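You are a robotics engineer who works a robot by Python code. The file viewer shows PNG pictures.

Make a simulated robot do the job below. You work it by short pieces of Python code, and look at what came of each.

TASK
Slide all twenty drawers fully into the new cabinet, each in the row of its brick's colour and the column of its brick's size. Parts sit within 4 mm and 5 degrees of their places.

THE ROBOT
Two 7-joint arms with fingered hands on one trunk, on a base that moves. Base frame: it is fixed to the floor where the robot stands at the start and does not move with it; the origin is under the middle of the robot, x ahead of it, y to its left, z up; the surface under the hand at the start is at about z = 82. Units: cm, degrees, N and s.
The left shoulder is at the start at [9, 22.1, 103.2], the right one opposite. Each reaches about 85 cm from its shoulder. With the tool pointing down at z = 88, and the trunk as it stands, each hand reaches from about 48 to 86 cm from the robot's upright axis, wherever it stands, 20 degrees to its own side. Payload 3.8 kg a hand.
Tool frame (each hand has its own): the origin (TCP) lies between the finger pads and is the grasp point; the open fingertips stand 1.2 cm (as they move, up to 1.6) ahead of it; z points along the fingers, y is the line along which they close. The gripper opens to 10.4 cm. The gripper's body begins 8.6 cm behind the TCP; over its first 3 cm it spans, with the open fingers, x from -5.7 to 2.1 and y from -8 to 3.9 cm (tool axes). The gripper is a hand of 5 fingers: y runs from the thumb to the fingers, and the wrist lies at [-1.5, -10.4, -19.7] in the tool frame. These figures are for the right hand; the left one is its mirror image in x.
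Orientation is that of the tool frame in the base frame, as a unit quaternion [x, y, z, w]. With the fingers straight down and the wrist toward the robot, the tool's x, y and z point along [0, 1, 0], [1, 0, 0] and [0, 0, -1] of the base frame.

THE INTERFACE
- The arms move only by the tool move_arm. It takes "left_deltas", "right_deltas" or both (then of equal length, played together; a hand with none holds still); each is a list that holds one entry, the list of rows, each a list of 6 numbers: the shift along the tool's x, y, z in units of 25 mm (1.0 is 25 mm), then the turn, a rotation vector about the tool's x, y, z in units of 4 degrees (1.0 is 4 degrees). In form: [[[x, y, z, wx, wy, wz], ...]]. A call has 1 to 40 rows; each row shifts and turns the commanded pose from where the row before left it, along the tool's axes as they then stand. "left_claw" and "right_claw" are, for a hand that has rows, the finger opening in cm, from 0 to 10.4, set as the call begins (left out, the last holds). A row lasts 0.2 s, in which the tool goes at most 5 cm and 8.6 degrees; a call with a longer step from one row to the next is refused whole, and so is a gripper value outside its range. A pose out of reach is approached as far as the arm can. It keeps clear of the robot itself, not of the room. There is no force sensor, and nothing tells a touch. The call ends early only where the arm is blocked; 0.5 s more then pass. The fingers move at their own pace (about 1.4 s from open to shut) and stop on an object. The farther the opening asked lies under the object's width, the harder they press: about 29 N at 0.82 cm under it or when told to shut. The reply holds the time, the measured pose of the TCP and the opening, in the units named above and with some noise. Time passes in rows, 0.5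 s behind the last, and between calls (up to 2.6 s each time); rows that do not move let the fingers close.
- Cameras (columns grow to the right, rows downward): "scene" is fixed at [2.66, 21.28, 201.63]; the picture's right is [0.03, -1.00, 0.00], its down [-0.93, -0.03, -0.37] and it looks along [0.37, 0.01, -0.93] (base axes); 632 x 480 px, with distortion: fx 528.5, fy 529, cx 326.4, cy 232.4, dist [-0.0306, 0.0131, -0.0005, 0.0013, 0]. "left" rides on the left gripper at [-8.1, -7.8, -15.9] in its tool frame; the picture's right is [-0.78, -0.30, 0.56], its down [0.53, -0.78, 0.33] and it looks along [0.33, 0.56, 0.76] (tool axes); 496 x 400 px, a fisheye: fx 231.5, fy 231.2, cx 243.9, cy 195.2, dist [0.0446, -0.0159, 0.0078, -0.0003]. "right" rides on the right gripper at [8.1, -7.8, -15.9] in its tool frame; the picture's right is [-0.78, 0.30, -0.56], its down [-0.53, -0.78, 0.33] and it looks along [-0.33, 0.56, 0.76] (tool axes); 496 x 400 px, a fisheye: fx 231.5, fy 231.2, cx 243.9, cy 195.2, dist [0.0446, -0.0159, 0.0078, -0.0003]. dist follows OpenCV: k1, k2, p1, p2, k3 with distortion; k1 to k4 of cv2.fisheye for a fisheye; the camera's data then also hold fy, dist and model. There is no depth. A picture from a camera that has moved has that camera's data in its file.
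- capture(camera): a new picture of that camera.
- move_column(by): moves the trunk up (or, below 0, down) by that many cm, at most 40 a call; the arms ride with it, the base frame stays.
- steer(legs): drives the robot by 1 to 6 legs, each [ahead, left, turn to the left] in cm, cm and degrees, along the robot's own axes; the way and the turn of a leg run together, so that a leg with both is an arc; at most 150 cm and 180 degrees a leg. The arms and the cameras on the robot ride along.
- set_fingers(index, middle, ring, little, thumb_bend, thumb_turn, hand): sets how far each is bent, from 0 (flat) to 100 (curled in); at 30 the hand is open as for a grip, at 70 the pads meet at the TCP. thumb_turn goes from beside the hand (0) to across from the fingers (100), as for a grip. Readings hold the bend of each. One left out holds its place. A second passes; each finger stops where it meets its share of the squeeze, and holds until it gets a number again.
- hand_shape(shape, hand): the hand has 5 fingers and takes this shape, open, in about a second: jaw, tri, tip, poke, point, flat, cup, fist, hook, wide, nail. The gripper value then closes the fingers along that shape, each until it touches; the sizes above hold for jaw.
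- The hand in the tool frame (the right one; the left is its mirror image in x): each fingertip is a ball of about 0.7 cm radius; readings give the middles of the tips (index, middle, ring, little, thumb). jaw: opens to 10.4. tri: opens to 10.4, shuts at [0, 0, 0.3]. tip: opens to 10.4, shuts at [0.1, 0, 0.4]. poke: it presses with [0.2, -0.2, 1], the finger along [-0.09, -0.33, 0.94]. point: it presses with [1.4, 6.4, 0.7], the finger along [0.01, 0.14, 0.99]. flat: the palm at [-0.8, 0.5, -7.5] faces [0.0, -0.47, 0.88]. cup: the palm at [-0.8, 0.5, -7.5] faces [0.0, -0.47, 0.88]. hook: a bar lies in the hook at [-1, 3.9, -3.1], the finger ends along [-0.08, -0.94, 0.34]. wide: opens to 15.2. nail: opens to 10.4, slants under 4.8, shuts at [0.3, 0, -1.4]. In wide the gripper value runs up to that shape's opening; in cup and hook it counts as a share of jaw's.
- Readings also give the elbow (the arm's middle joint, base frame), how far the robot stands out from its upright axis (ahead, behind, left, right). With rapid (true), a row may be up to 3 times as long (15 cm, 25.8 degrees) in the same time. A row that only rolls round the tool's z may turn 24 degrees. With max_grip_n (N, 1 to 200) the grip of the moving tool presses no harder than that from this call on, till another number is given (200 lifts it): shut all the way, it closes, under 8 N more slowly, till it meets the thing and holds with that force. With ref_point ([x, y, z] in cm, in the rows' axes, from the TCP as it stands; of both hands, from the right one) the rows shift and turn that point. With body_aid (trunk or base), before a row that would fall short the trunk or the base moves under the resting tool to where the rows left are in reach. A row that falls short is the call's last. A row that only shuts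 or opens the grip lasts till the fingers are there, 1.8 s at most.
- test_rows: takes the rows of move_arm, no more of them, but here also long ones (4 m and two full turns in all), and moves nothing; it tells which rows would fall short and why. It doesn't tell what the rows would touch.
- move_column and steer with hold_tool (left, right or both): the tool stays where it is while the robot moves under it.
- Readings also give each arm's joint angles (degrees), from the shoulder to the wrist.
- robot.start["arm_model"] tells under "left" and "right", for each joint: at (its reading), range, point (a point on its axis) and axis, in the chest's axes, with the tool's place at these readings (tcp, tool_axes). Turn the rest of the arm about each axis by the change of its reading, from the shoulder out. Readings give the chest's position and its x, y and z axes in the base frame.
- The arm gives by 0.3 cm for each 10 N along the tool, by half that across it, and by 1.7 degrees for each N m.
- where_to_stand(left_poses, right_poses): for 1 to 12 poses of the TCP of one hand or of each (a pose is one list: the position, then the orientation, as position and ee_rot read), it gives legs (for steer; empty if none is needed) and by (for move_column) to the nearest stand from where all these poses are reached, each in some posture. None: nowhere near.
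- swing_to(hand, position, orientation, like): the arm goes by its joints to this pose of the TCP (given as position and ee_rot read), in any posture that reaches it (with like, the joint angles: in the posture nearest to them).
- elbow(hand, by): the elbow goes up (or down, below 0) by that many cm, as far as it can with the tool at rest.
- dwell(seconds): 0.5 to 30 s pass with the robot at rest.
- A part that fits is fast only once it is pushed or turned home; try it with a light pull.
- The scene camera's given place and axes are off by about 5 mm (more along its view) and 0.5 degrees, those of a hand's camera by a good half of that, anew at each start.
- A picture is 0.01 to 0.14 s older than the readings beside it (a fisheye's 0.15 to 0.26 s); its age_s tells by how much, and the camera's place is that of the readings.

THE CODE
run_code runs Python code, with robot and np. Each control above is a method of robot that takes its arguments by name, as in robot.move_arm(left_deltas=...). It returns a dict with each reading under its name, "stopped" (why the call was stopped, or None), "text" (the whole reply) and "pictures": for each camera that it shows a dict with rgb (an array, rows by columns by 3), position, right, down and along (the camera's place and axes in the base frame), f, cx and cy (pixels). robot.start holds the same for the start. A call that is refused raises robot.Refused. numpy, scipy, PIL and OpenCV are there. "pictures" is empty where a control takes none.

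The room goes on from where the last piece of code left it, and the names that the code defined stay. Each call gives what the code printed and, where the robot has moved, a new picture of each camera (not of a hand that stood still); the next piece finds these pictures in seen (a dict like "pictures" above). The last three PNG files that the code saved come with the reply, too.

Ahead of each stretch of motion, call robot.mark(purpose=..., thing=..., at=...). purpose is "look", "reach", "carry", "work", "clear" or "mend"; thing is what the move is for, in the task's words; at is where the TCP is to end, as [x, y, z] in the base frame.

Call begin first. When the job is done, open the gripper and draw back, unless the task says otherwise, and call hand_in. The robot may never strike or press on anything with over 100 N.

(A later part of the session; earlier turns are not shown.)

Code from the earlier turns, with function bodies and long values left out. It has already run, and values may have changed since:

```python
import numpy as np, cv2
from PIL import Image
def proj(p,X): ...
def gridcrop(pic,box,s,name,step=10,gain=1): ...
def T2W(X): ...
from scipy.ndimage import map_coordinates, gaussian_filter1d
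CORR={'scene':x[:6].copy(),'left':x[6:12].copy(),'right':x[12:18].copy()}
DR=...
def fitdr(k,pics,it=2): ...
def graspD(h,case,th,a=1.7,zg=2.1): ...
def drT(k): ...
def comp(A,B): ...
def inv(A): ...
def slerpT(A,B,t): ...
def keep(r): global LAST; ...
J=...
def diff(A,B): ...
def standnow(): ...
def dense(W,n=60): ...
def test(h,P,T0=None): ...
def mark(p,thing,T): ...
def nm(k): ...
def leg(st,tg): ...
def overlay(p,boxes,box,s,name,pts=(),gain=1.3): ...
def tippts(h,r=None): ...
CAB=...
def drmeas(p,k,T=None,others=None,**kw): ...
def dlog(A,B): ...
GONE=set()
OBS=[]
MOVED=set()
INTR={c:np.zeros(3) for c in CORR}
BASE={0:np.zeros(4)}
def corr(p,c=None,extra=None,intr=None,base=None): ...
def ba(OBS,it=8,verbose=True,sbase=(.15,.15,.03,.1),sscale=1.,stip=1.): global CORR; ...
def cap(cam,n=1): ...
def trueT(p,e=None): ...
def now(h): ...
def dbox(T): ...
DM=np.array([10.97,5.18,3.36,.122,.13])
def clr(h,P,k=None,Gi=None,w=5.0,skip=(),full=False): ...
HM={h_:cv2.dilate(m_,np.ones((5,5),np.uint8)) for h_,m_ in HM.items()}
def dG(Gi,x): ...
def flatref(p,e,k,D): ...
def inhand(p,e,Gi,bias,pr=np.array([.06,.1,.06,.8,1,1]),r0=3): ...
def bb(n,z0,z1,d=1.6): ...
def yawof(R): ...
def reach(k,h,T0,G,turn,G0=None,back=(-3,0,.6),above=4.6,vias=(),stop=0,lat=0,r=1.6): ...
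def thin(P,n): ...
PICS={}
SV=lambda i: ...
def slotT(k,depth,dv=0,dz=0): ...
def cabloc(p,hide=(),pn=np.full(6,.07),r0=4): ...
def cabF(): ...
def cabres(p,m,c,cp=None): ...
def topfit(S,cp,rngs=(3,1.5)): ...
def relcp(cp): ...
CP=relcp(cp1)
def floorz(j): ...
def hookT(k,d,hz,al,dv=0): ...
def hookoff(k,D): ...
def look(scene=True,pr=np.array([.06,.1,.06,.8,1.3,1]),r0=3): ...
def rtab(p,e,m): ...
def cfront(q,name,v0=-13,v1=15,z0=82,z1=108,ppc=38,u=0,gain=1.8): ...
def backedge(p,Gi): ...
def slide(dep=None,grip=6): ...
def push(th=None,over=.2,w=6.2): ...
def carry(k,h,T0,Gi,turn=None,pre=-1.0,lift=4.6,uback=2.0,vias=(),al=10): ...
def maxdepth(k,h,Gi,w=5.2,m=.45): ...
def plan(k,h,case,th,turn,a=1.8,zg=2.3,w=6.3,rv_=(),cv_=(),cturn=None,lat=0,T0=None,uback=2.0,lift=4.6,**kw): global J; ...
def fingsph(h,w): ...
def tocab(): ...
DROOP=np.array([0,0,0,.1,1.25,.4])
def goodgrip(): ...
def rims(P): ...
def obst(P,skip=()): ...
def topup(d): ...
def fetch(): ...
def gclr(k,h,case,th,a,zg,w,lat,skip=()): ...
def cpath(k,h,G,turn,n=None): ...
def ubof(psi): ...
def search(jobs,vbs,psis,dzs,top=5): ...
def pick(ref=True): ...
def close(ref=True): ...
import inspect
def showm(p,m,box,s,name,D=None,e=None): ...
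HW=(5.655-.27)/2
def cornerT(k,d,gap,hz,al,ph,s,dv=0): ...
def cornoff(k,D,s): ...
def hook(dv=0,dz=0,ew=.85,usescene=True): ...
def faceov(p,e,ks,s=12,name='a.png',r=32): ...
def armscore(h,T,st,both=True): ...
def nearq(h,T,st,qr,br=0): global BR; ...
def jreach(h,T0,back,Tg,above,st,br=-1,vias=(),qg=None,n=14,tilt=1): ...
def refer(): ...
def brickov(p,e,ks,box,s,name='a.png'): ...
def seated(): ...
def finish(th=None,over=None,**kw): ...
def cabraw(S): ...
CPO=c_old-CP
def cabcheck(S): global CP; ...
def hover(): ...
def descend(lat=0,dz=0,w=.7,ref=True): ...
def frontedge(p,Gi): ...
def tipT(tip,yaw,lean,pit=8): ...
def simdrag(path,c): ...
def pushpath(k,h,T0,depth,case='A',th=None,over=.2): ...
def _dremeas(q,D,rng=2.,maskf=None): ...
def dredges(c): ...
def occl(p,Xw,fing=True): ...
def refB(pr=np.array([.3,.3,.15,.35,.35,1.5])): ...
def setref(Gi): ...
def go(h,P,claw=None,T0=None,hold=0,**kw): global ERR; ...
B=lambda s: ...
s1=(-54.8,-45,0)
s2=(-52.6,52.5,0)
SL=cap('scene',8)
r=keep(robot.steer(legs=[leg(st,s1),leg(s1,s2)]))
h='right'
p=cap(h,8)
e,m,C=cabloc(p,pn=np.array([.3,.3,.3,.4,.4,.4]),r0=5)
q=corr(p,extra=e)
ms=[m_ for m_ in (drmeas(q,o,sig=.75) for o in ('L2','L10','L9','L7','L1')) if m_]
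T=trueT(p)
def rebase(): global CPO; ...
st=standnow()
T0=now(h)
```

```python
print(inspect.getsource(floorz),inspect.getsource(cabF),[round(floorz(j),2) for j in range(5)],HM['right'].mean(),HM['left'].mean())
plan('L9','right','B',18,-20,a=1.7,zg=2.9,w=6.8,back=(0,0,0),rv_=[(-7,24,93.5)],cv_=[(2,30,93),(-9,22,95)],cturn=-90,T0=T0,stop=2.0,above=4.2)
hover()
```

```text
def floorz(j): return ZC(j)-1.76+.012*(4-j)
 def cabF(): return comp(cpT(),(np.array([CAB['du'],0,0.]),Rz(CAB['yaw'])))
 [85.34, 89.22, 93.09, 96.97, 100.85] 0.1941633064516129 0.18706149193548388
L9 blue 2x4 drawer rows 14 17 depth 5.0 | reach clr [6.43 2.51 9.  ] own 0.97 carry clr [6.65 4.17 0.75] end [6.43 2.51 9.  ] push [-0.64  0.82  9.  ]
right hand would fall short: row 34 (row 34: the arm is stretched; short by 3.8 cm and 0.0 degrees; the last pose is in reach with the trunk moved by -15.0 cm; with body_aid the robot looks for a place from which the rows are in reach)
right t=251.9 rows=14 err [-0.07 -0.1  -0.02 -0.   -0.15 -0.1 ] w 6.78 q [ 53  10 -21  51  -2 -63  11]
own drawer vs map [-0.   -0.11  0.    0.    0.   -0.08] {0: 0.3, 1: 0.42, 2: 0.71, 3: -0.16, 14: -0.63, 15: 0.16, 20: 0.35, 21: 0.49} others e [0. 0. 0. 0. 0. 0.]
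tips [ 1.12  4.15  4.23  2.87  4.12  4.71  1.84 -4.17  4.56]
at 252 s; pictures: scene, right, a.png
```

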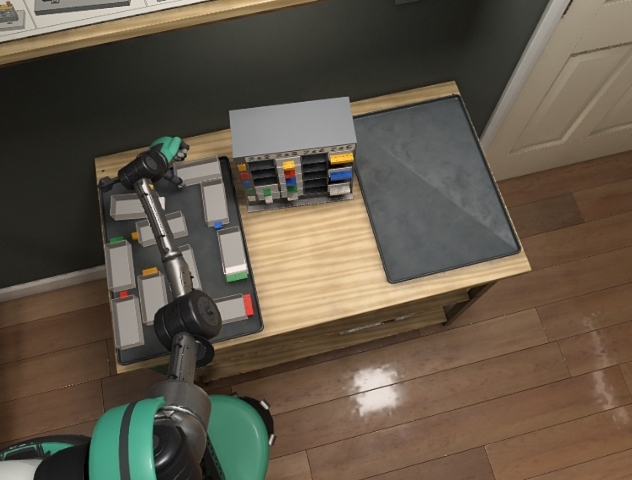

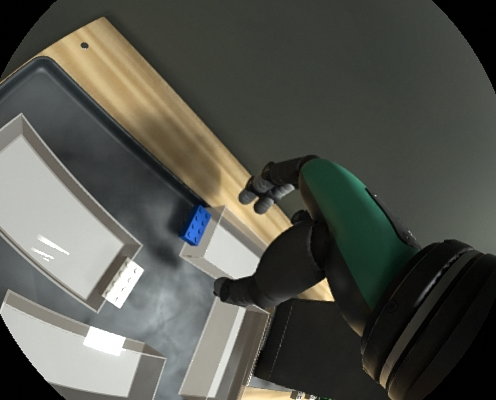

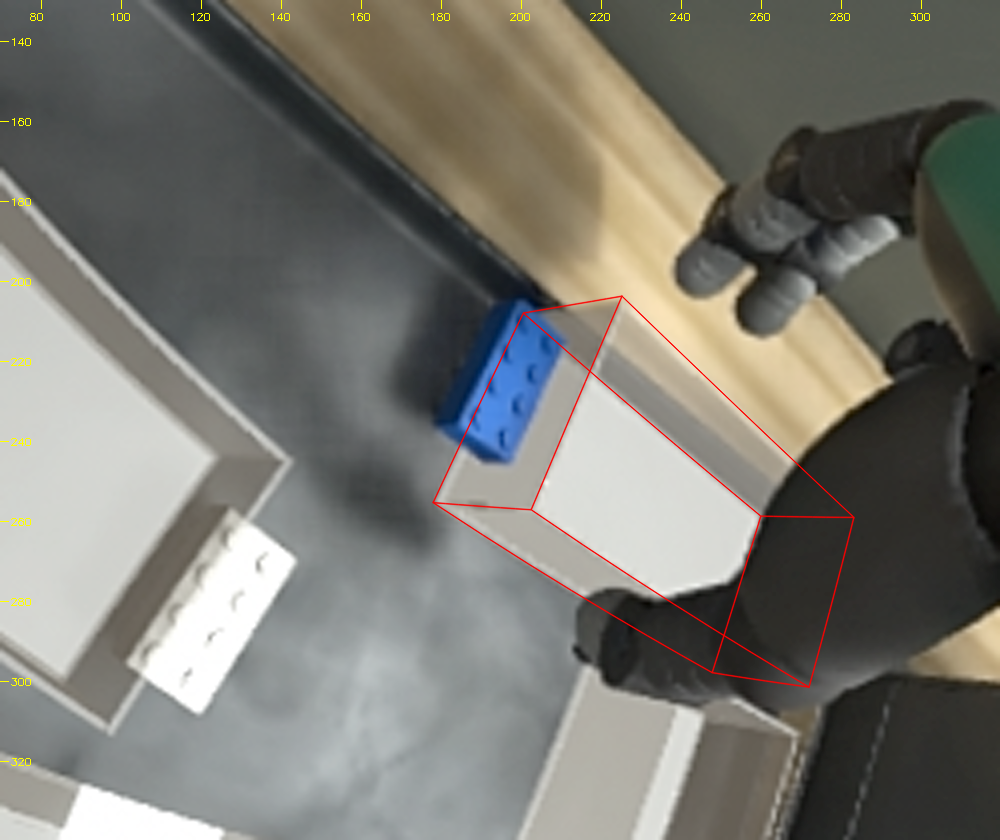

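```python
descend(w=.6); G6,b6=refB(); print(b6,(G6[0]+G6[1]@[10.97,0,0]-J['Gi'][0]-J['Gi'][1]@[10.97,0,0])@G6[1])
```

```text
right t=252.8 rows=3 err [ 0.04  0.07 -0.03  0.23  0.2   0.02] w 6.78 q [ 53   9 -22  47  -3 -60  12]
tips [ 0.94  4.14  2.2   2.68  4.11  2.68  1.67 -4.18  2.58]
width 4.73 [[0.79, 3.0, 0.42], [-0.85, 2.99, 0.36]] [0.04, -3.33, 0.25]
e [0. 0. 0. 0. 0. 0.] [] moved [ 0.2  -0.16  0.   -0.    0.   -0.24] vs plan [ 0.27 -0.12  0.07  0.2  -0.22 -0.19] {0: 0.37, 1: 0.64, 3: 0.21, 14: -0.4, 15: 0.23, 16: 0.1, 18: -0.04, 19: 0.89, 20: 0.22, 21: 0.04} tips y [ 3.1   3.1  -3.22]
6-dof [ 0.04  0.   -0.01 -0.05 -0.29  0.19] {0: (5, 0.36), 1: (6, 0.07), 3: (4, -0.23), 14: (5, -0.03), 15: (8, -0.03), 16: (3, 0.29), 18: (4, -0.05), 19: (4, 0.2), 20: (3, 0.23), 21: (3, -0.02)}
tips [ 0.78  3.1   2.21  2.32  3.09  2.76  1.44 -3.23  2.61]
{0: 0.31, 1: 0.52, 3: 0.17, 14: -0.32999999999999996, 15: 0.42000000000000004, 16: 0.33999999999999997, 18: 0.15000000000000002, 19: 0.4, 20: 0.53, 21: 0.27999999999999997} [0.05 0.03 0.04]
at 254 s; pictures: scene, right, a.png, b.png
```

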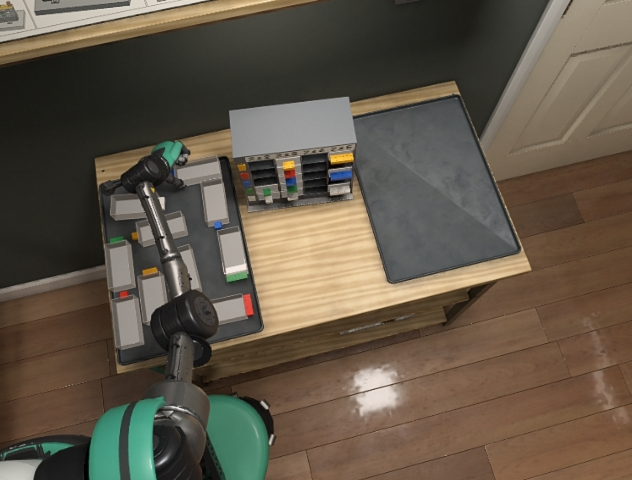

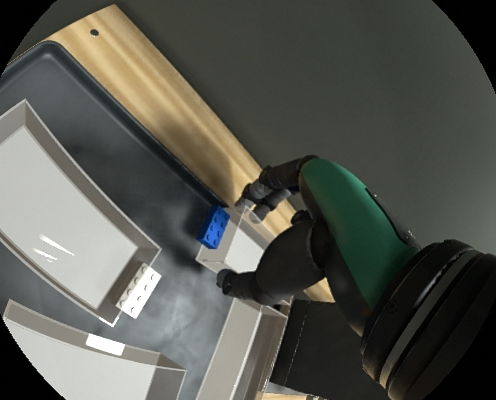

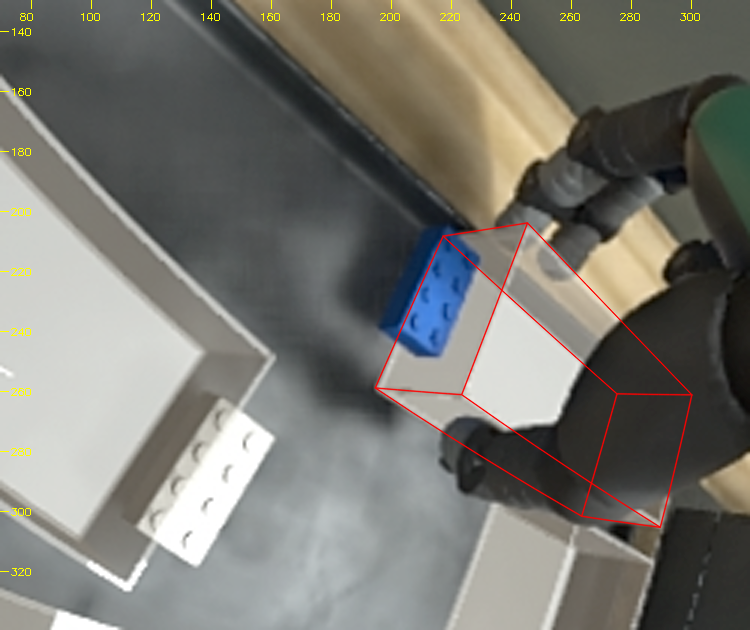

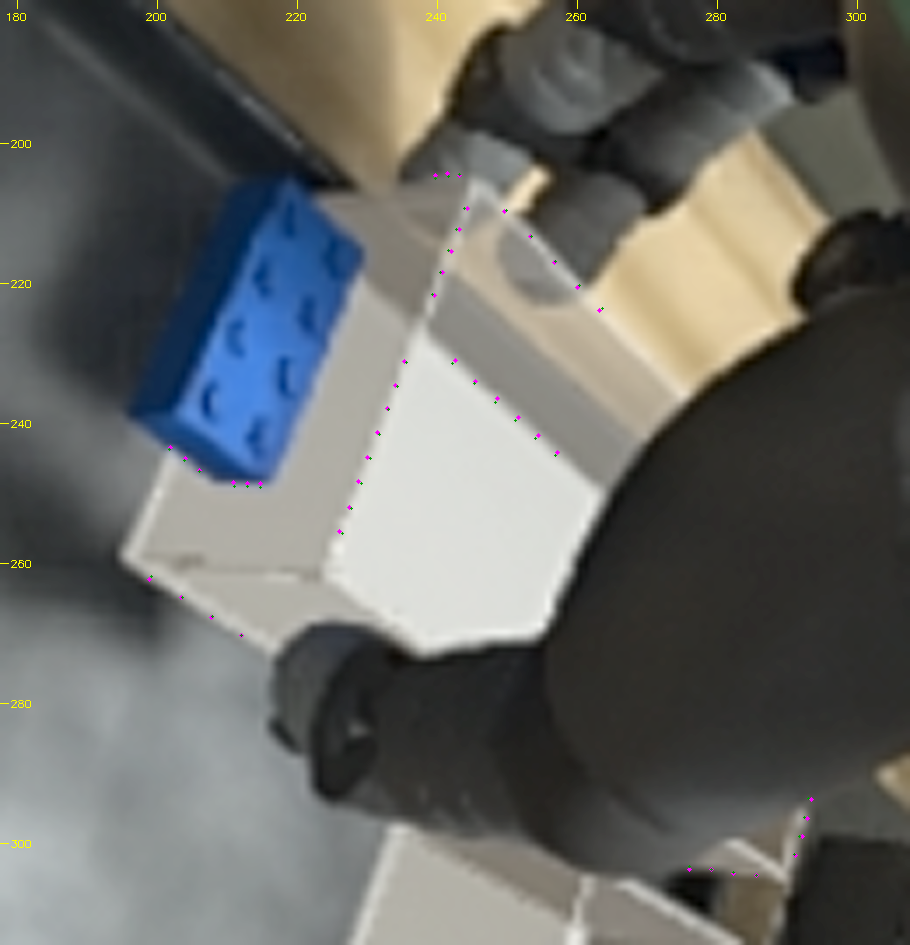

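```python
setref(slerpT(J['Gi'],G6,.6)); print(goodgrip())
Gp=dG(J['Gi'],DROOP); Pc=carry('L9',h,trueT(J['ref'],J['eref']),Gp,-90,vias=J['cv']); print(clr(h,Pc,'L9',Gp,full=True)[:,2].round(1))
tocab()
```

```text
{0: 0.33, 1: 0.57, 3: 0.18, 14: -0.35, 15: 0.35, 16: 0.24, 18: 0.1, 19: 0.6, 20: 0.4, 21: 0.19}
True
[-0.2  1.   1.9  2.8  3.6  4.4  5.   4.9  5.1  4.7  3.4  2.8  2.2  1.6  1.9  1.2  0.8]
[6.91 4.09 0.75] every row is in reach
right t=258.7 rows=17 err [ 0.03 -0.07  0.03 -0.24  0.05 -0.04] w 4.67 q [   1   58   25   79   94  -81 -106]
cabinet [-0.    0.    0.01] 75
e [ 0.03  0.01 -0.05 -0.08  0.08  0.06] n 17 rms 0.28 slip [-0.    0.05 -0.03 -0.26  2.73 -1.13] {0: (6, -0.19), 1: (8, -0.15), 3: (4, -0.05), 14: (6, 0.04), 15: (7, 0.08), 16: (3, -0.66), 18: (2, -0.17), 19: (3, -0.13), 20: (3, -0.12), 21: (3, 0.27)}
corner: vision [-0.75  0.75 -0.11 -0.31  7.29 -9.19] kinem [-0.8   0.67 -0.01 -0.32  7.31 -9.14] scene [-0.09, 0.0, 9.0]
at 259 s; pictures: scene, right, a.png
```

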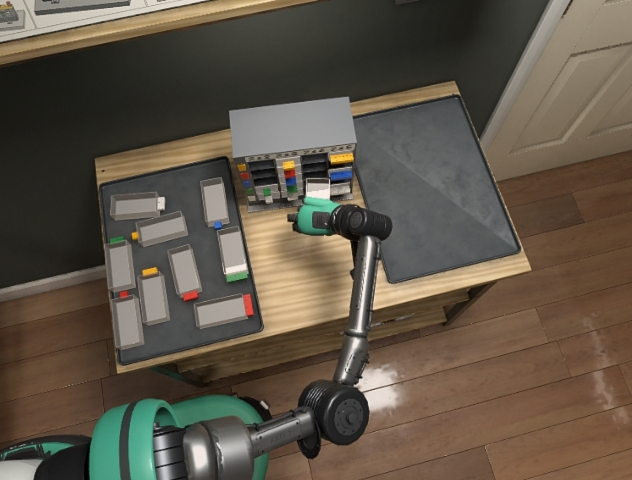

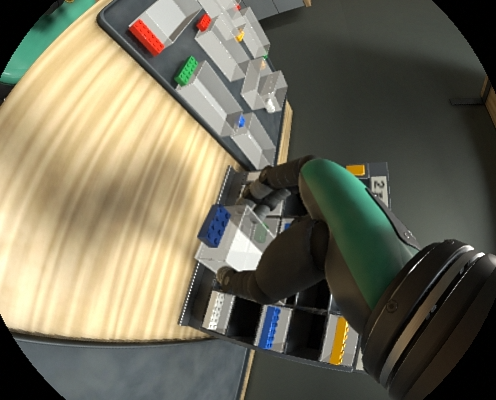

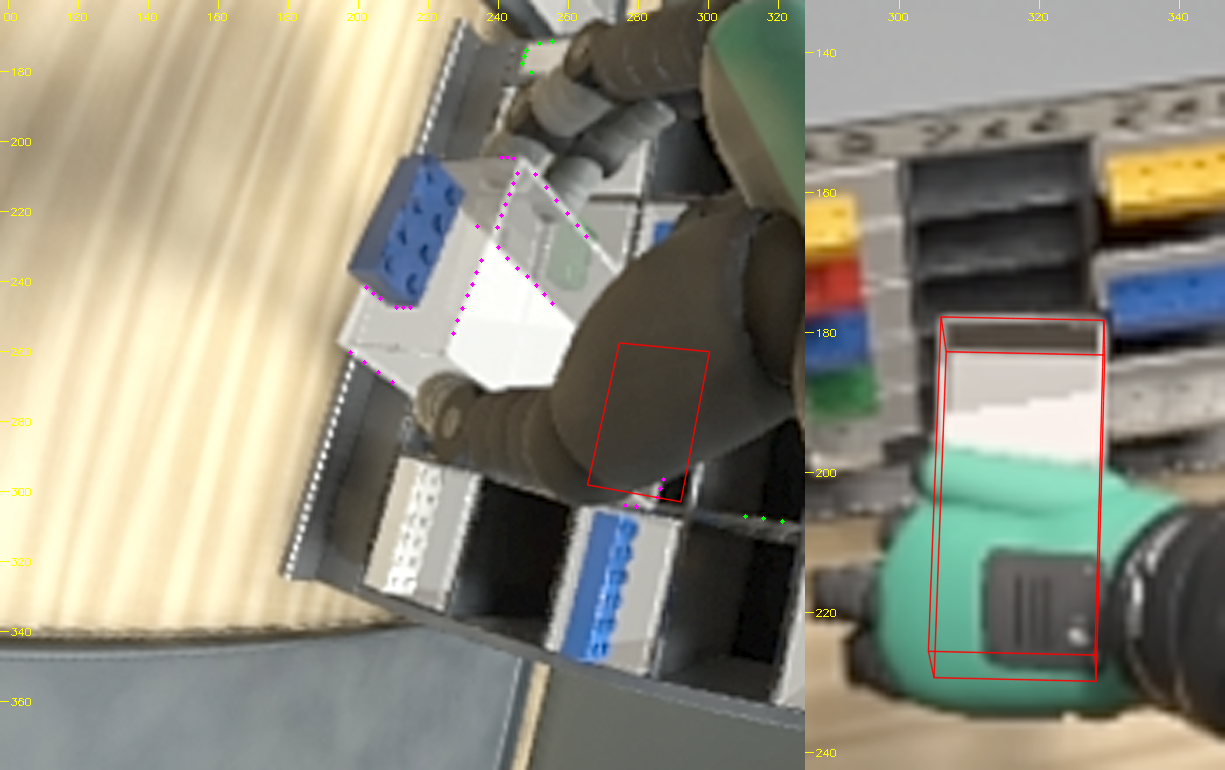

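```python
def gridov(p,e,D,box,s,name):
    im=gridcrop(p,box,s,None,gain=1.7); q=corr(p,extra=e); pl=lambda B,col:cv2.polylines(im,[np.round(((proj(q,T2W(B))-box[:2]+.5)*s-.5)*16).astype(np.int32)],False,col,1,cv2.LINE_AA,4)
    for j in range(5):
        for i in range(4):
            y0=SV(i)+CAB['dv']+.31; pl(np.array([[0,y0-HW,floorz(j)],[0,y0+HW,floorz(j)],[0,y0+HW,floorz(j)+3.58],[0,y0-HW,floorz(j)+3.58],[0,y0-HW,floorz(j)]])@cabF()[1].T+cabF()[0],(255,0,0))
    pl(dbox(D)[[1,2,6,5,1]],(0,255,255)); Image.fromarray(im).save(name)
k=J['k']; p=J['p']; e=J['e']
G2,x,info,mm=inhand(p,e,J['Gn'],J['bias'],np.array([.1,.1,.1,1,3,2]),2.5); D=comp(trueT(p,e),G2); print(x,info,cornoff(k,D,J['s']))
gridov(p,e,D,(225,270,365,375),8,'a.png'); gridcrop(p,(250,280,310,320),16,'b.png',gain=1.7)
```

```text
[ 0.02  0.01 -0.02 -0.06  0.01 -0.05] {0: (6, -0.23), 1: (8, -0.09), 3: (4, 0.01), 14: (6, 0.05), 15: (7, 0.07), 16: (3, -0.64), 18: (2, -0.16), 19: (3, -0.07), 20: (3, -0.17), 21: (3, 0.19)} [-0.73  0.75 -0.13 -0.36  7.28 -9.24]
at 259 s; pictures: a.png, b.png
```

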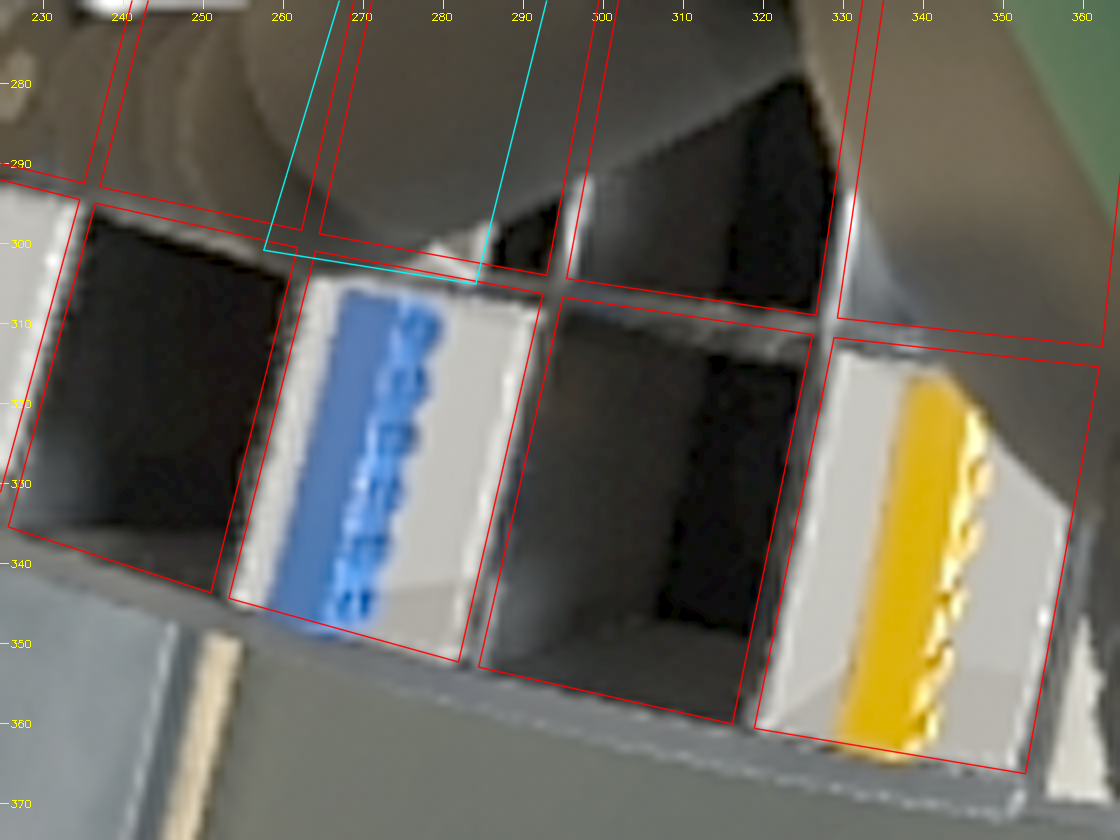

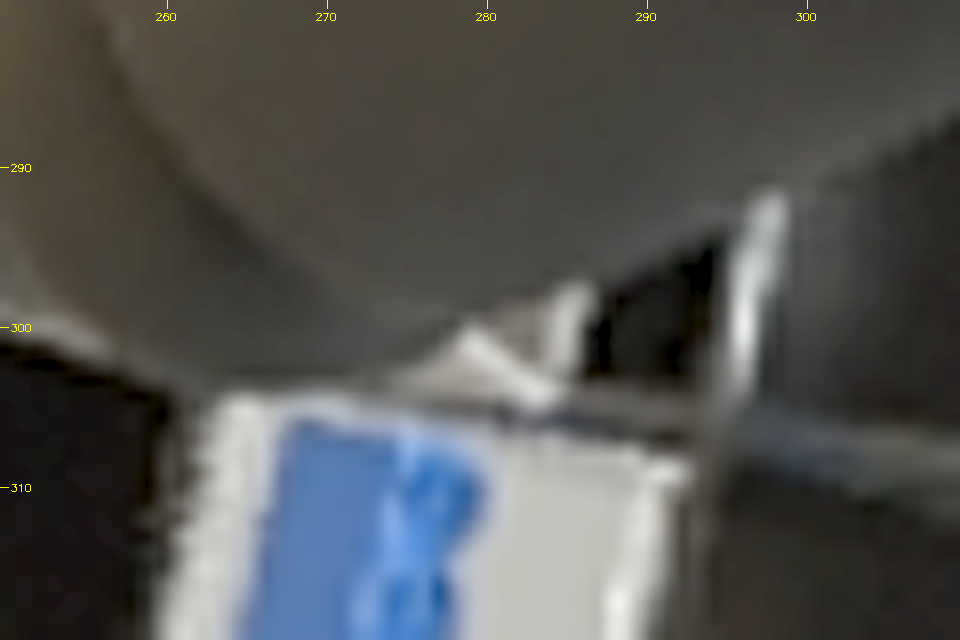

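```python
J['Gn']=G2; J['D']=D; J['dep']=min(maxdepth(k,h,J['Gn'],m=.7),6); print(J['dep']); finish(th=42,over=.22)
```

```text
5.5000000000000036
dv 0.05 [4.12 5.25 9.  ]
right t=261.4 rows=8 err [0.15 0.12 0.   0.39 0.06 0.28] w 4.6 q [  33   60    0   56   93  -94 -115]
far edge False False slip [ 0.06 -0.02  0.   -0.24 -1.03 -0.79] {0: (5, -0.15), 1: (8, -0.05), 3: (4, 0.14), 14: (6, 0.05), 15: (7, 0.03), 16: (3, -0.19), 20: (3, -0.04), 21: (3, 0.08)}
at entry [ 1.66  0.1  -0.09  0.16  1.3  -0.85]
cabinet [-0.   -0.    0.02] 76
front edge 0 0
right t=263.3 rows=5 err [ 0.13 -0.07  0.05 -0.2  -0.4  -0.05] w 4.56 q [  57   54  -12   35   82  -97 -123]
cabinet [-0.    0.    0.01] 75
depth 5.69
[1.   0.63 9.  ] 0.42 every row is in reach
right t=267.5 rows=11 err [-0.45 -0.14 -0.02 -0.16 -0.09  0.16] w 6.3 q [  38   55    5   41   92  -86 -139]
cabinet [-0.    0.    0.01] 75
tip vs front [-2.59 -0.1   1.61]
at 267 s; pictures: scene, right, b.png, c.png, d.png
```

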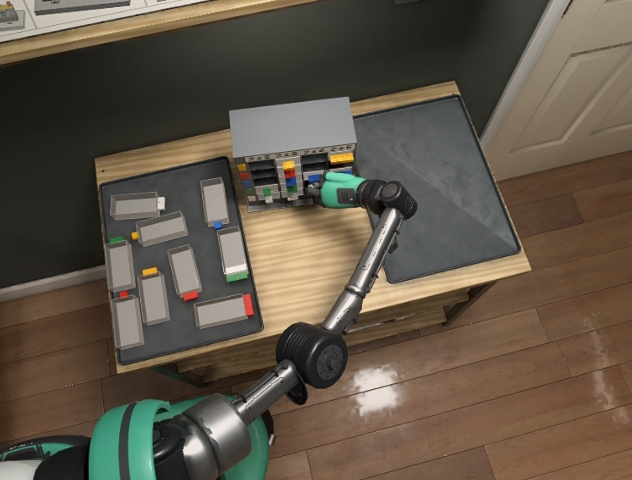

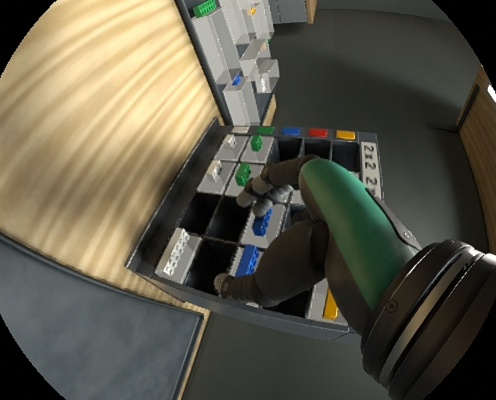

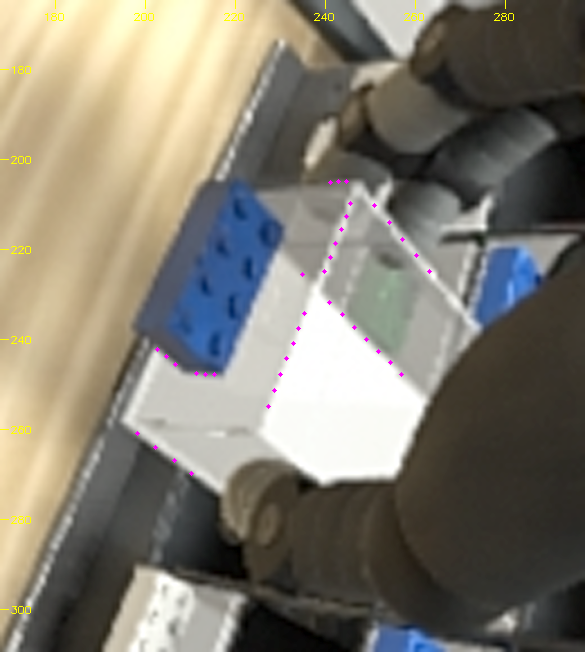

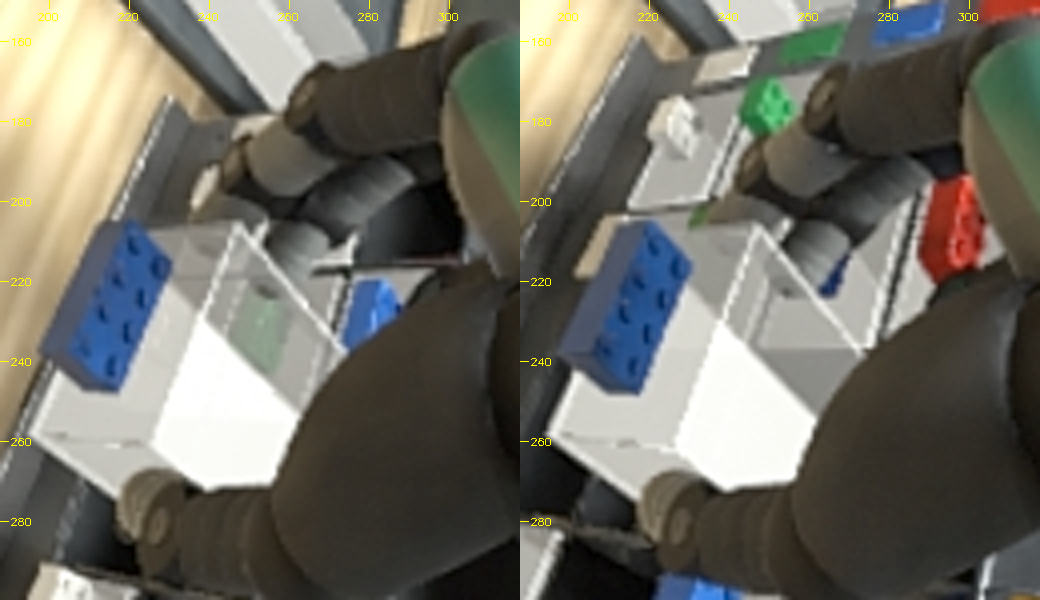

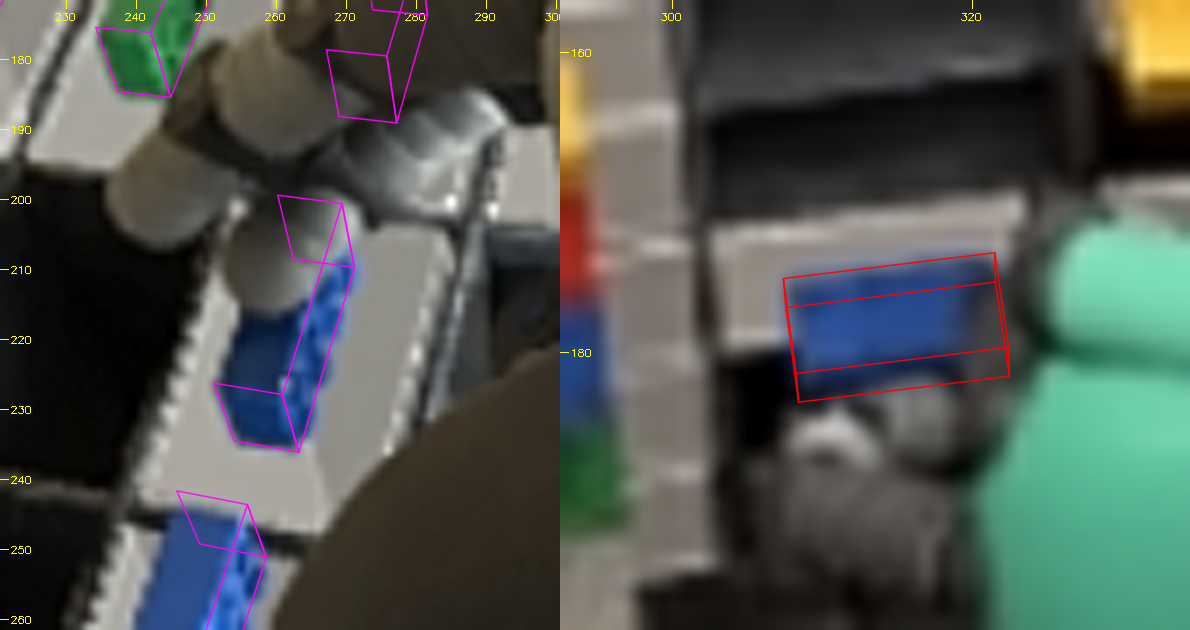

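```python
def brickdepth(S,k,ys=None):
    """where the brick's colour ends toward the cabinet, along the slot, on the brick's top plane"""
    q=corr(S); D=hookT(k,DM[0],0,0); n=DR[k][4]; a=np.arange(-1.2,1.2,.02); A,Y=np.meshgrid(a,np.linspace(-.4*n+.35,.4*n-.35,15) if ys is None else ys,indexing='ij')
    uv=proj(q,T2W(np.stack([A,Y,0*A+2.16],-1).reshape(-1,3)@D[1].T+D[0])).astype(np.float32).reshape(*A.shape,2); im=cv2.remap(q['rgb'].astype(np.float32),uv[...,0],uv[...,1],cv2.INTER_CUBIC).mean(1)
    g=gaussian_filter1d(im.min(1),3,order=1); i=g.argmax(); a2=np.arange(.2,1.6,.02); A,Y=np.meshgrid(a2-.9,np.linspace(-2,2,15),indexing='ij')
    uv=proj(q,T2W(np.stack([A,Y,0*A+3.36],-1).reshape(-1,3)@D[1].T+D[0])).astype(np.float32).reshape(*A.shape,2); pf=cv2.remap(q['rgb'].astype(np.float32).mean(2),uv[...,0],uv[...,1],cv2.INTER_CUBIC).mean(1)
    return round(a[i],2),round(a2[gaussian_filter1d(pf,3,order=1).argmin()]-.9,2)
S=cap('scene',8); print('L9',brickdepth(S,'L9',np.linspace(-.3,1.2,9))); print({o:brickdepth(SL,o) for o in ('R7','R6','R2','R5','R3')})
```

```text
L9 (np.float64(-0.04), np.float64(0.32))
{'R7': (np.float64(0.02), np.float64(0.3)), 'R6': (np.float64(0.58), np.float64(0.26)), 'R2': (np.float64(0.46), np.float64(0.12)), 'R5': (np.float64(0.48), np.float64(0.3)), 'R3': (np.float64(0.54), np.float64(0.26))}
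at 267 s; pictures: none, as the robot has not moved
```

```python
for th in (20,27):
  for a,zg in ((3,2.7),(3.6,2.7),(4.2,2.7),(3.6,2.3)):
    for w,lat in ((6.0,.15),(6.2,.25)):
        G=graspD(h,'A',th,a,zg); sg=np.sign(G[1][1,1]); print(th,a,zg,w,lat,gclr('L8',h,'A',th,a,zg,w,lat*sg),'depth',round(maxdepth('L8',h,inv(G)),1))
for a in (1.4,2): print('L7',a,gclr('L7',h,'B',25,a,2.8,6.0,-.1),gclr('L7',h,'B',25,a,2.8,6.0,.1))
```

```text
20 3 2.7 6.0 0.15 idx 2.15 mid 1.57 thumb -0.04 hand 3.68 own 0.36 tipz [2.63 2.05 2.44] depth 3.0
20 3 2.7 6.2 0.25 idx 2.15 mid 1.57 thumb -0.04 hand 3.68 own 0.36 tipz [2.63 2.05 2.44] depth 3.0
20 3.6 2.7 6.0 0.15 idx 2.15 mid 1.57 thumb 0.08 hand 3.68 own 0.36 tipz [2.63 2.05 2.44] depth 2.4
20 3.6 2.7 6.2 0.25 idx 2.15 mid 1.57 thumb 0.08 hand 3.68 own 0.36 tipz [2.63 2.05 2.44] depth 2.4
20 4.2 2.7 6.0 0.15 idx 2.15 mid 1.57 thumb 0.20 hand 3.68 own 0.36 tipz [2.63 2.05 2.44] depth 1.8
20 4.2 2.7 6.2 0.25 idx 2.15 mid 1.57 thumb 0.20 hand 3.68 own 0.36 tipz [2.63 2.05 2.44] depth 1.8
20 3.6 2.3 6.0 0.15 idx 1.75 mid 1.17 thumb 0.08 hand 3.28 own 0.36 tipz [2.23 1.65 2.04] depth 2.4
20 3.6 2.3 6.2 0.25 idx 1.75 mid 1.17 thumb 0.08 hand 3.28 own 0.36 tipz [2.23 1.65 2.04] depth 2.4
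27 3 2.7 6.0 0.15 idx 2.26 mid 1.49 thumb -0.05 hand 3.34 own 0.36 tipz [2.75 1.98 2.45] depth 4.4
27 3 2.7 6.2 0.25 idx 2.26 mid 1.49 thumb -0.05 hand 3.34 own 0.36 tipz [2.75 1.98 2.45] depth 4.4
27 3.6 2.7 6.0 0.15 idx 2.26 mid 1.49 thumb 0.07 hand 3.34 own 0.36 tipz [2.75 1.98 2.45] depth 3.8
27 3.6 2.7 6.2 0.25 idx 2.26 mid 1.49 thumb 0.07 hand 3.34 own 0.36 tipz [2.75 1.98 2.45] depth 3.8
27 4.2 2.7 6.0 0.15 idx 2.26 mid 1.49 thumb 0.18 hand 3.34 own 0.36 tipz [2.75 1.98 2.45] depth 3.2
27 4.2 2.7 6.2 0.25 idx 2.26 mid 1.49 thumb 0.18 hand 3.34 own 0.36 tipz [2.75 1.98 2.45] depth 3.2
27 3.6 2.3 6.0 0.15 idx 1.86 mid 1.09 thumb -0.01 hand 2.94 own 0.36 tipz [2.35 1.58 2.05] depth 3.7
27 3.6 2.3 6.2 0.25 idx 1.86 mid 1.09 thumb 0.00 hand 2.94 own 0.36 tipz [2.35 1.58 2.05] depth 3.7
L7 1.4 idx -0.02 mid -0.12 thumb 2.06 hand 2.17 own 0.23 tipz [2.1  2.81 2.55] idx -0.09 mid -0.26 thumb 2.06 hand 2.11 own 0.41 tipz [2.1  2.81 2.55]
L7 2 idx -0.07 mid -0.21 thumb 2.06 hand 2.13 own 0.23 tipz [2.1  2.81 2.55] idx -0.15 mid -0.32 thumb 2.06 hand 2.07 own 0.41 tipz [2.1  2.81 2.55]
at 267 s; pictures: none, as the robot has not moved
```

```python
T0=now(h); T0=(T0[0]+[.3,0,0],T0[1]); print(gclr('L8',h,'A',27,5.6,2.5,6.6,-.25))
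plan('L8','right','A',27,-90,a=2.0,zg=2.45,w=6.6,back=(-4,0,.5),rv_=[(-8,16,95),(0,32,93)],cv_=[(-2,32,92),(-10,18,92)],cturn=81,T0=T0)
G=J['G']; print(G[1][:,1]); Gh=graspD(h,'A',27,5.6,2.45)
J['P']=reach('L8',h,T0,Gh,-90,back=(-4,0,.5),vias=[(-8,16,95),(0,32,93)],lat=-.25,stop=2.4,above=4.6); c=clr(h,dense(J['P'][1:],2),'L8',w=6.6); tx=test(h,J['P'],T0); print(c,tx)
```

```text
idx 2.06 mid 1.29 thumb 0.31 hand 3.15 own 0.56 tipz [2.55 1.78 2.25]
L8 white 2x4 drawer rows 21 17 depth 5.4 | reach clr [ 3.09 -0.69  9.  ] own 0.63 carry clr [4.23 2.19 0.87] end [ 3.09 -0.69  9.  ] push [0.94 1.08 9.  ]
every row is in reach
[ 0. -1.  0.]
[4.31 1.29 9.  ] every row is in reach
at 267 s; pictures: scene
```

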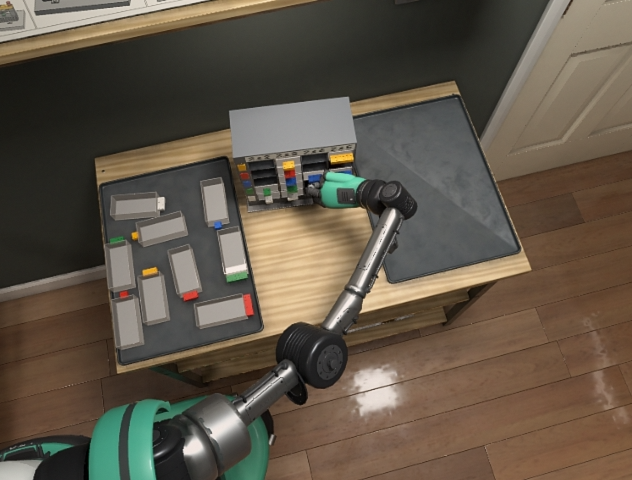

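```python
Gh=graspD(h,'A',27,6.4,2.45); print(gclr('L8',h,'A',27,6.4,2.45,6.6,-.25))
J['P']=reach('L8',h,T0,Gh,-90,back=(-4,0,.5),vias=[(-8,16,95),(0,32,93)],lat=-.25,stop=2.6,above=4.6); assert test(h,J['P'],T0).startswith('every')
hover(); p=J['pre']; overlay(p,[dbox(J['Dh']),dbox(drT('L7')),dbox(drT('L6'))],(90,130,340,400),3.5,'a.png')
```

```text
idx 2.01 mid 1.24 thumb 0.49 hand 3.12 own 0.56 tipz [2.5  1.73 2.2 ]
right t=271.9 rows=20 err [-0.13 -0.01  0.09 -0.25 -0.08 -0.1 ] w 6.69 q [ 36  16 -21  77  28 -58  35]
own drawer vs map [-0.3   0.11 -0.    0.    0.    0.75] {2: 0.37, 3: -0.38, 5: -0.32, 6: 0.75, 10: 0.26, 11: 0.69} others e [0. 0. 0. 0. 0. 0.]
tips [ 7.54 -4.33  5.12  6.   -4.28  4.4   6.83  3.83  4.79]
at 272 s; pictures: scene, right, a.png
```

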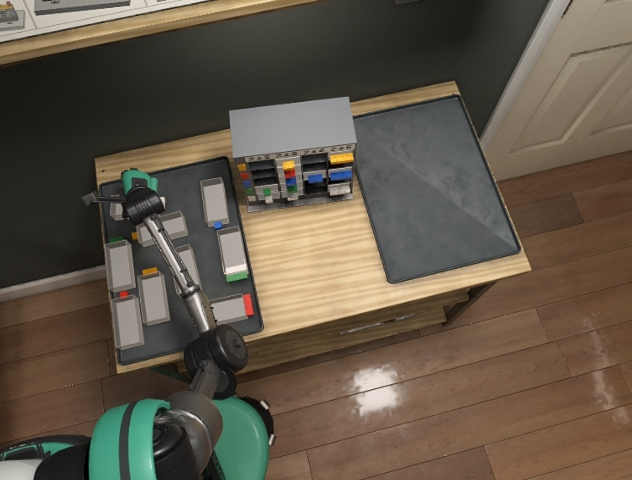

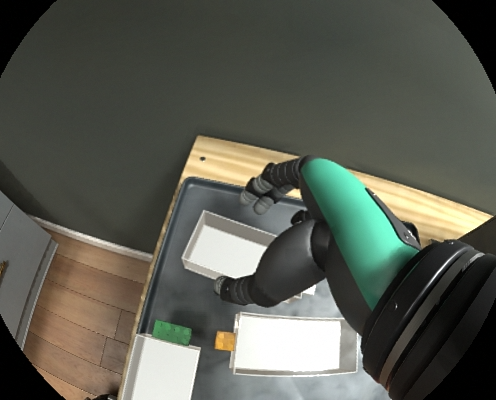

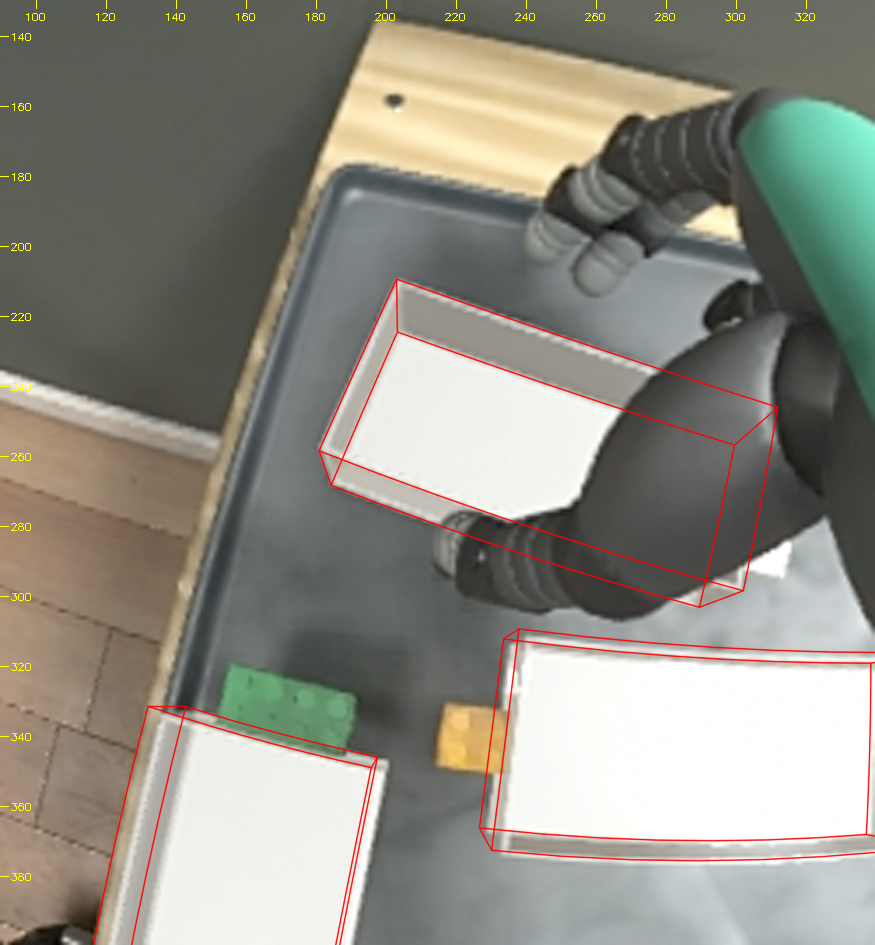

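```python
T=trueT(p); q=corr(p); print(proj(q,T2W(p['tips'][[0,1,4]]@T[1].T+T[0])).round(1))
overlay(p,[],(205,175,285,305),8,'a.png',pts=p['tips'][[0,1,4]]@T[1].T+T[0],gain=1.2)
ms=[m_ for m_ in (drmeas(q,o,sig=.75) for o in ('L8','L7')) if m_]; print([(m_['k'],dlog(drT(m_['k']),m_['T']).round(2),m_['n']) for m_ in ms])
p9=PICS['L9','ref']; ms9=[m_ for m_ in (drmeas(corr(p9),o,sig=.75) for o in ('L8',)) if m_]; print([(m_['k'],dlog(drT(m_['k']),m_['T']).round(2),m_['n']) for m_ in ms9])
```

```text
[[245.1 196.6]
 [259.4 206.4]
 [222.8 285.7]]
[('L8', array([-0.22,  0.14,  0.32, -0.35,  0.12,  0.17]), 1957), ('L7', array([ 0.12, -0.11, -0.1 ,  0.4 , -0.88,  0.05]), 2801)]
[('L8', array([-0.34,  0.  , -0.  , -0.08, -0.25,  0.26]), 5634)]
at 272 s; pictures: a.png
```

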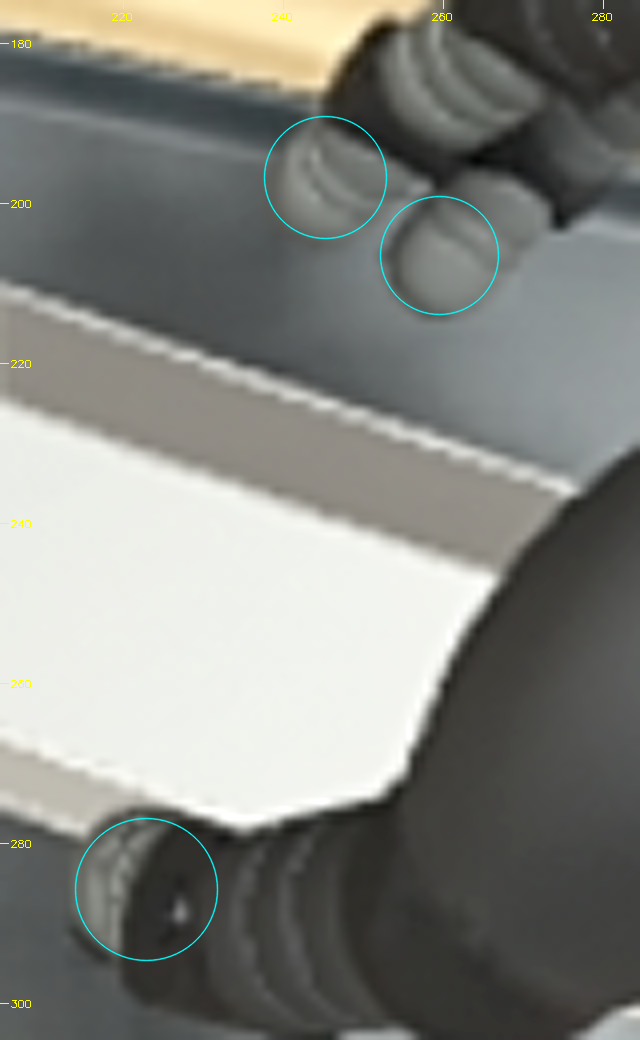

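```python
OBS.append(dict(name='L8hov',p=p,dr=ms,cab=None,e=np.zeros(6),tip=np.array([[246.2,197.2],[260,207],[223,285.3]]))); OBS.append(dict(name='L9ref',p=p9,dr=ms9,cab=None,e=np.zeros(6)))
ba(OBS,verbose=False); rebase(); print([o['e'] for o in OBS[-3:]],CORR['right'],CAB['dv'],CAB['du'],CAB['dz'],CPO)
for k_ in ('L5','L6'):
    d,r_=fitdr(k_,[corr(SL)],3); DR[k_][:3]=d[:3]
k='L8'; T=trueT(p); Gi,b=flatref(p,np.zeros(6),k,drT(k)); D=slerpT(drT(k),comp(T,Gi),.5); print(dlog(drT(k),comp(T,Gi)),b)
gp=lambda a,lat,up_=0:(lambda G:comp(D,(G[0]+[0,lat,up_],G[1])))(graspD(h,'A',27,a,2.45))
P=[gp(6.4,-.25,1.7),gp(6.4,-.25,.6),gp(6.2,-.35,0),gp(5.5,-1.0),gp(4.9,-1.6),gp(4.6,-1.85),gp(3.9,-1.45),gp(2.8,-1.3),gp(2.0,-1.25)]
print(clr(h,P,k,w=6.6,full=True)[:,1].round(2)); c=clr(h,dense(P,3),k,w=6.6); assert c[:2].min()>.3,c
r=go(h,P,T0=T); assert not r['stopped']; MOVED.add(k); c_=D[0]+D[1]@[5.5,-1.0,0]; DR[k][:3]=[c_[0],c_[1],yawof(D[1])]
p=cap(h,3); T=trueT(p); Gi,b=flatref(p,np.zeros(6),k,drT(k)); D2=comp(T,Gi); print(dlog(drT(k),D2),b,'tips',((p['tips'][[0,1,4]]@T[1].T+T[0]-D2[0])@D2[1]).ravel()); overlay(p,[dbox(D2)],(90,130,340,400),3.5,'a.png')
```

```text
cost 969.9 scale -0.21 z0 82.514 base {1: array([-0.04, -0.1 ,  0.02, -0.03]), 2: array([ 0.03,  0.  ,  0.01, -0.12]), 3: array([-0.03,  0.03, -0.02,  0.06])}
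[array([0.05, 0.01, 0.01, 0.03, 0.08, 0.03]), array([ 0.  ,  0.  , -0.  ,  0.02, -0.  ,  0.05]), array([-0.  ,  0.01, -0.  , -0.04, -0.06, -0.07])] [ 0.23  0.14  0.27  0.02 -0.15  0.32] -0.3627600973155661 -0.13412623262603204 85.14303485513143 [ 0.01 -0.03 -0.23]
[-0.13  0.11  0.    0.    0.    0.55] {2: 0.32, 3: -0.38, 5: -0.33, 6: 0.71, 10: 0.26, 11: 0.68}
[1.25 0.76 0.41 0.8  1.23 1.32 0.93 0.62 0.46]
right t=274.1 rows=9 err [ 0.17  0.41  0.    0.35 -0.51 -0.04] w 6.7 q [ 35  19 -18  71  35 -53  27]
[-0.38 -0.25  0.    0.   -0.   -0.84] {2: 0.7, 3: -0.23, 5: -0.2, 6: 0.86, 10: 0.29, 11: 1.03} tips [ 3.79 -4.2   2.47  2.26 -4.2   1.73  2.85  3.93  2.09]
at 274 s; pictures: scene, right, a.png
```

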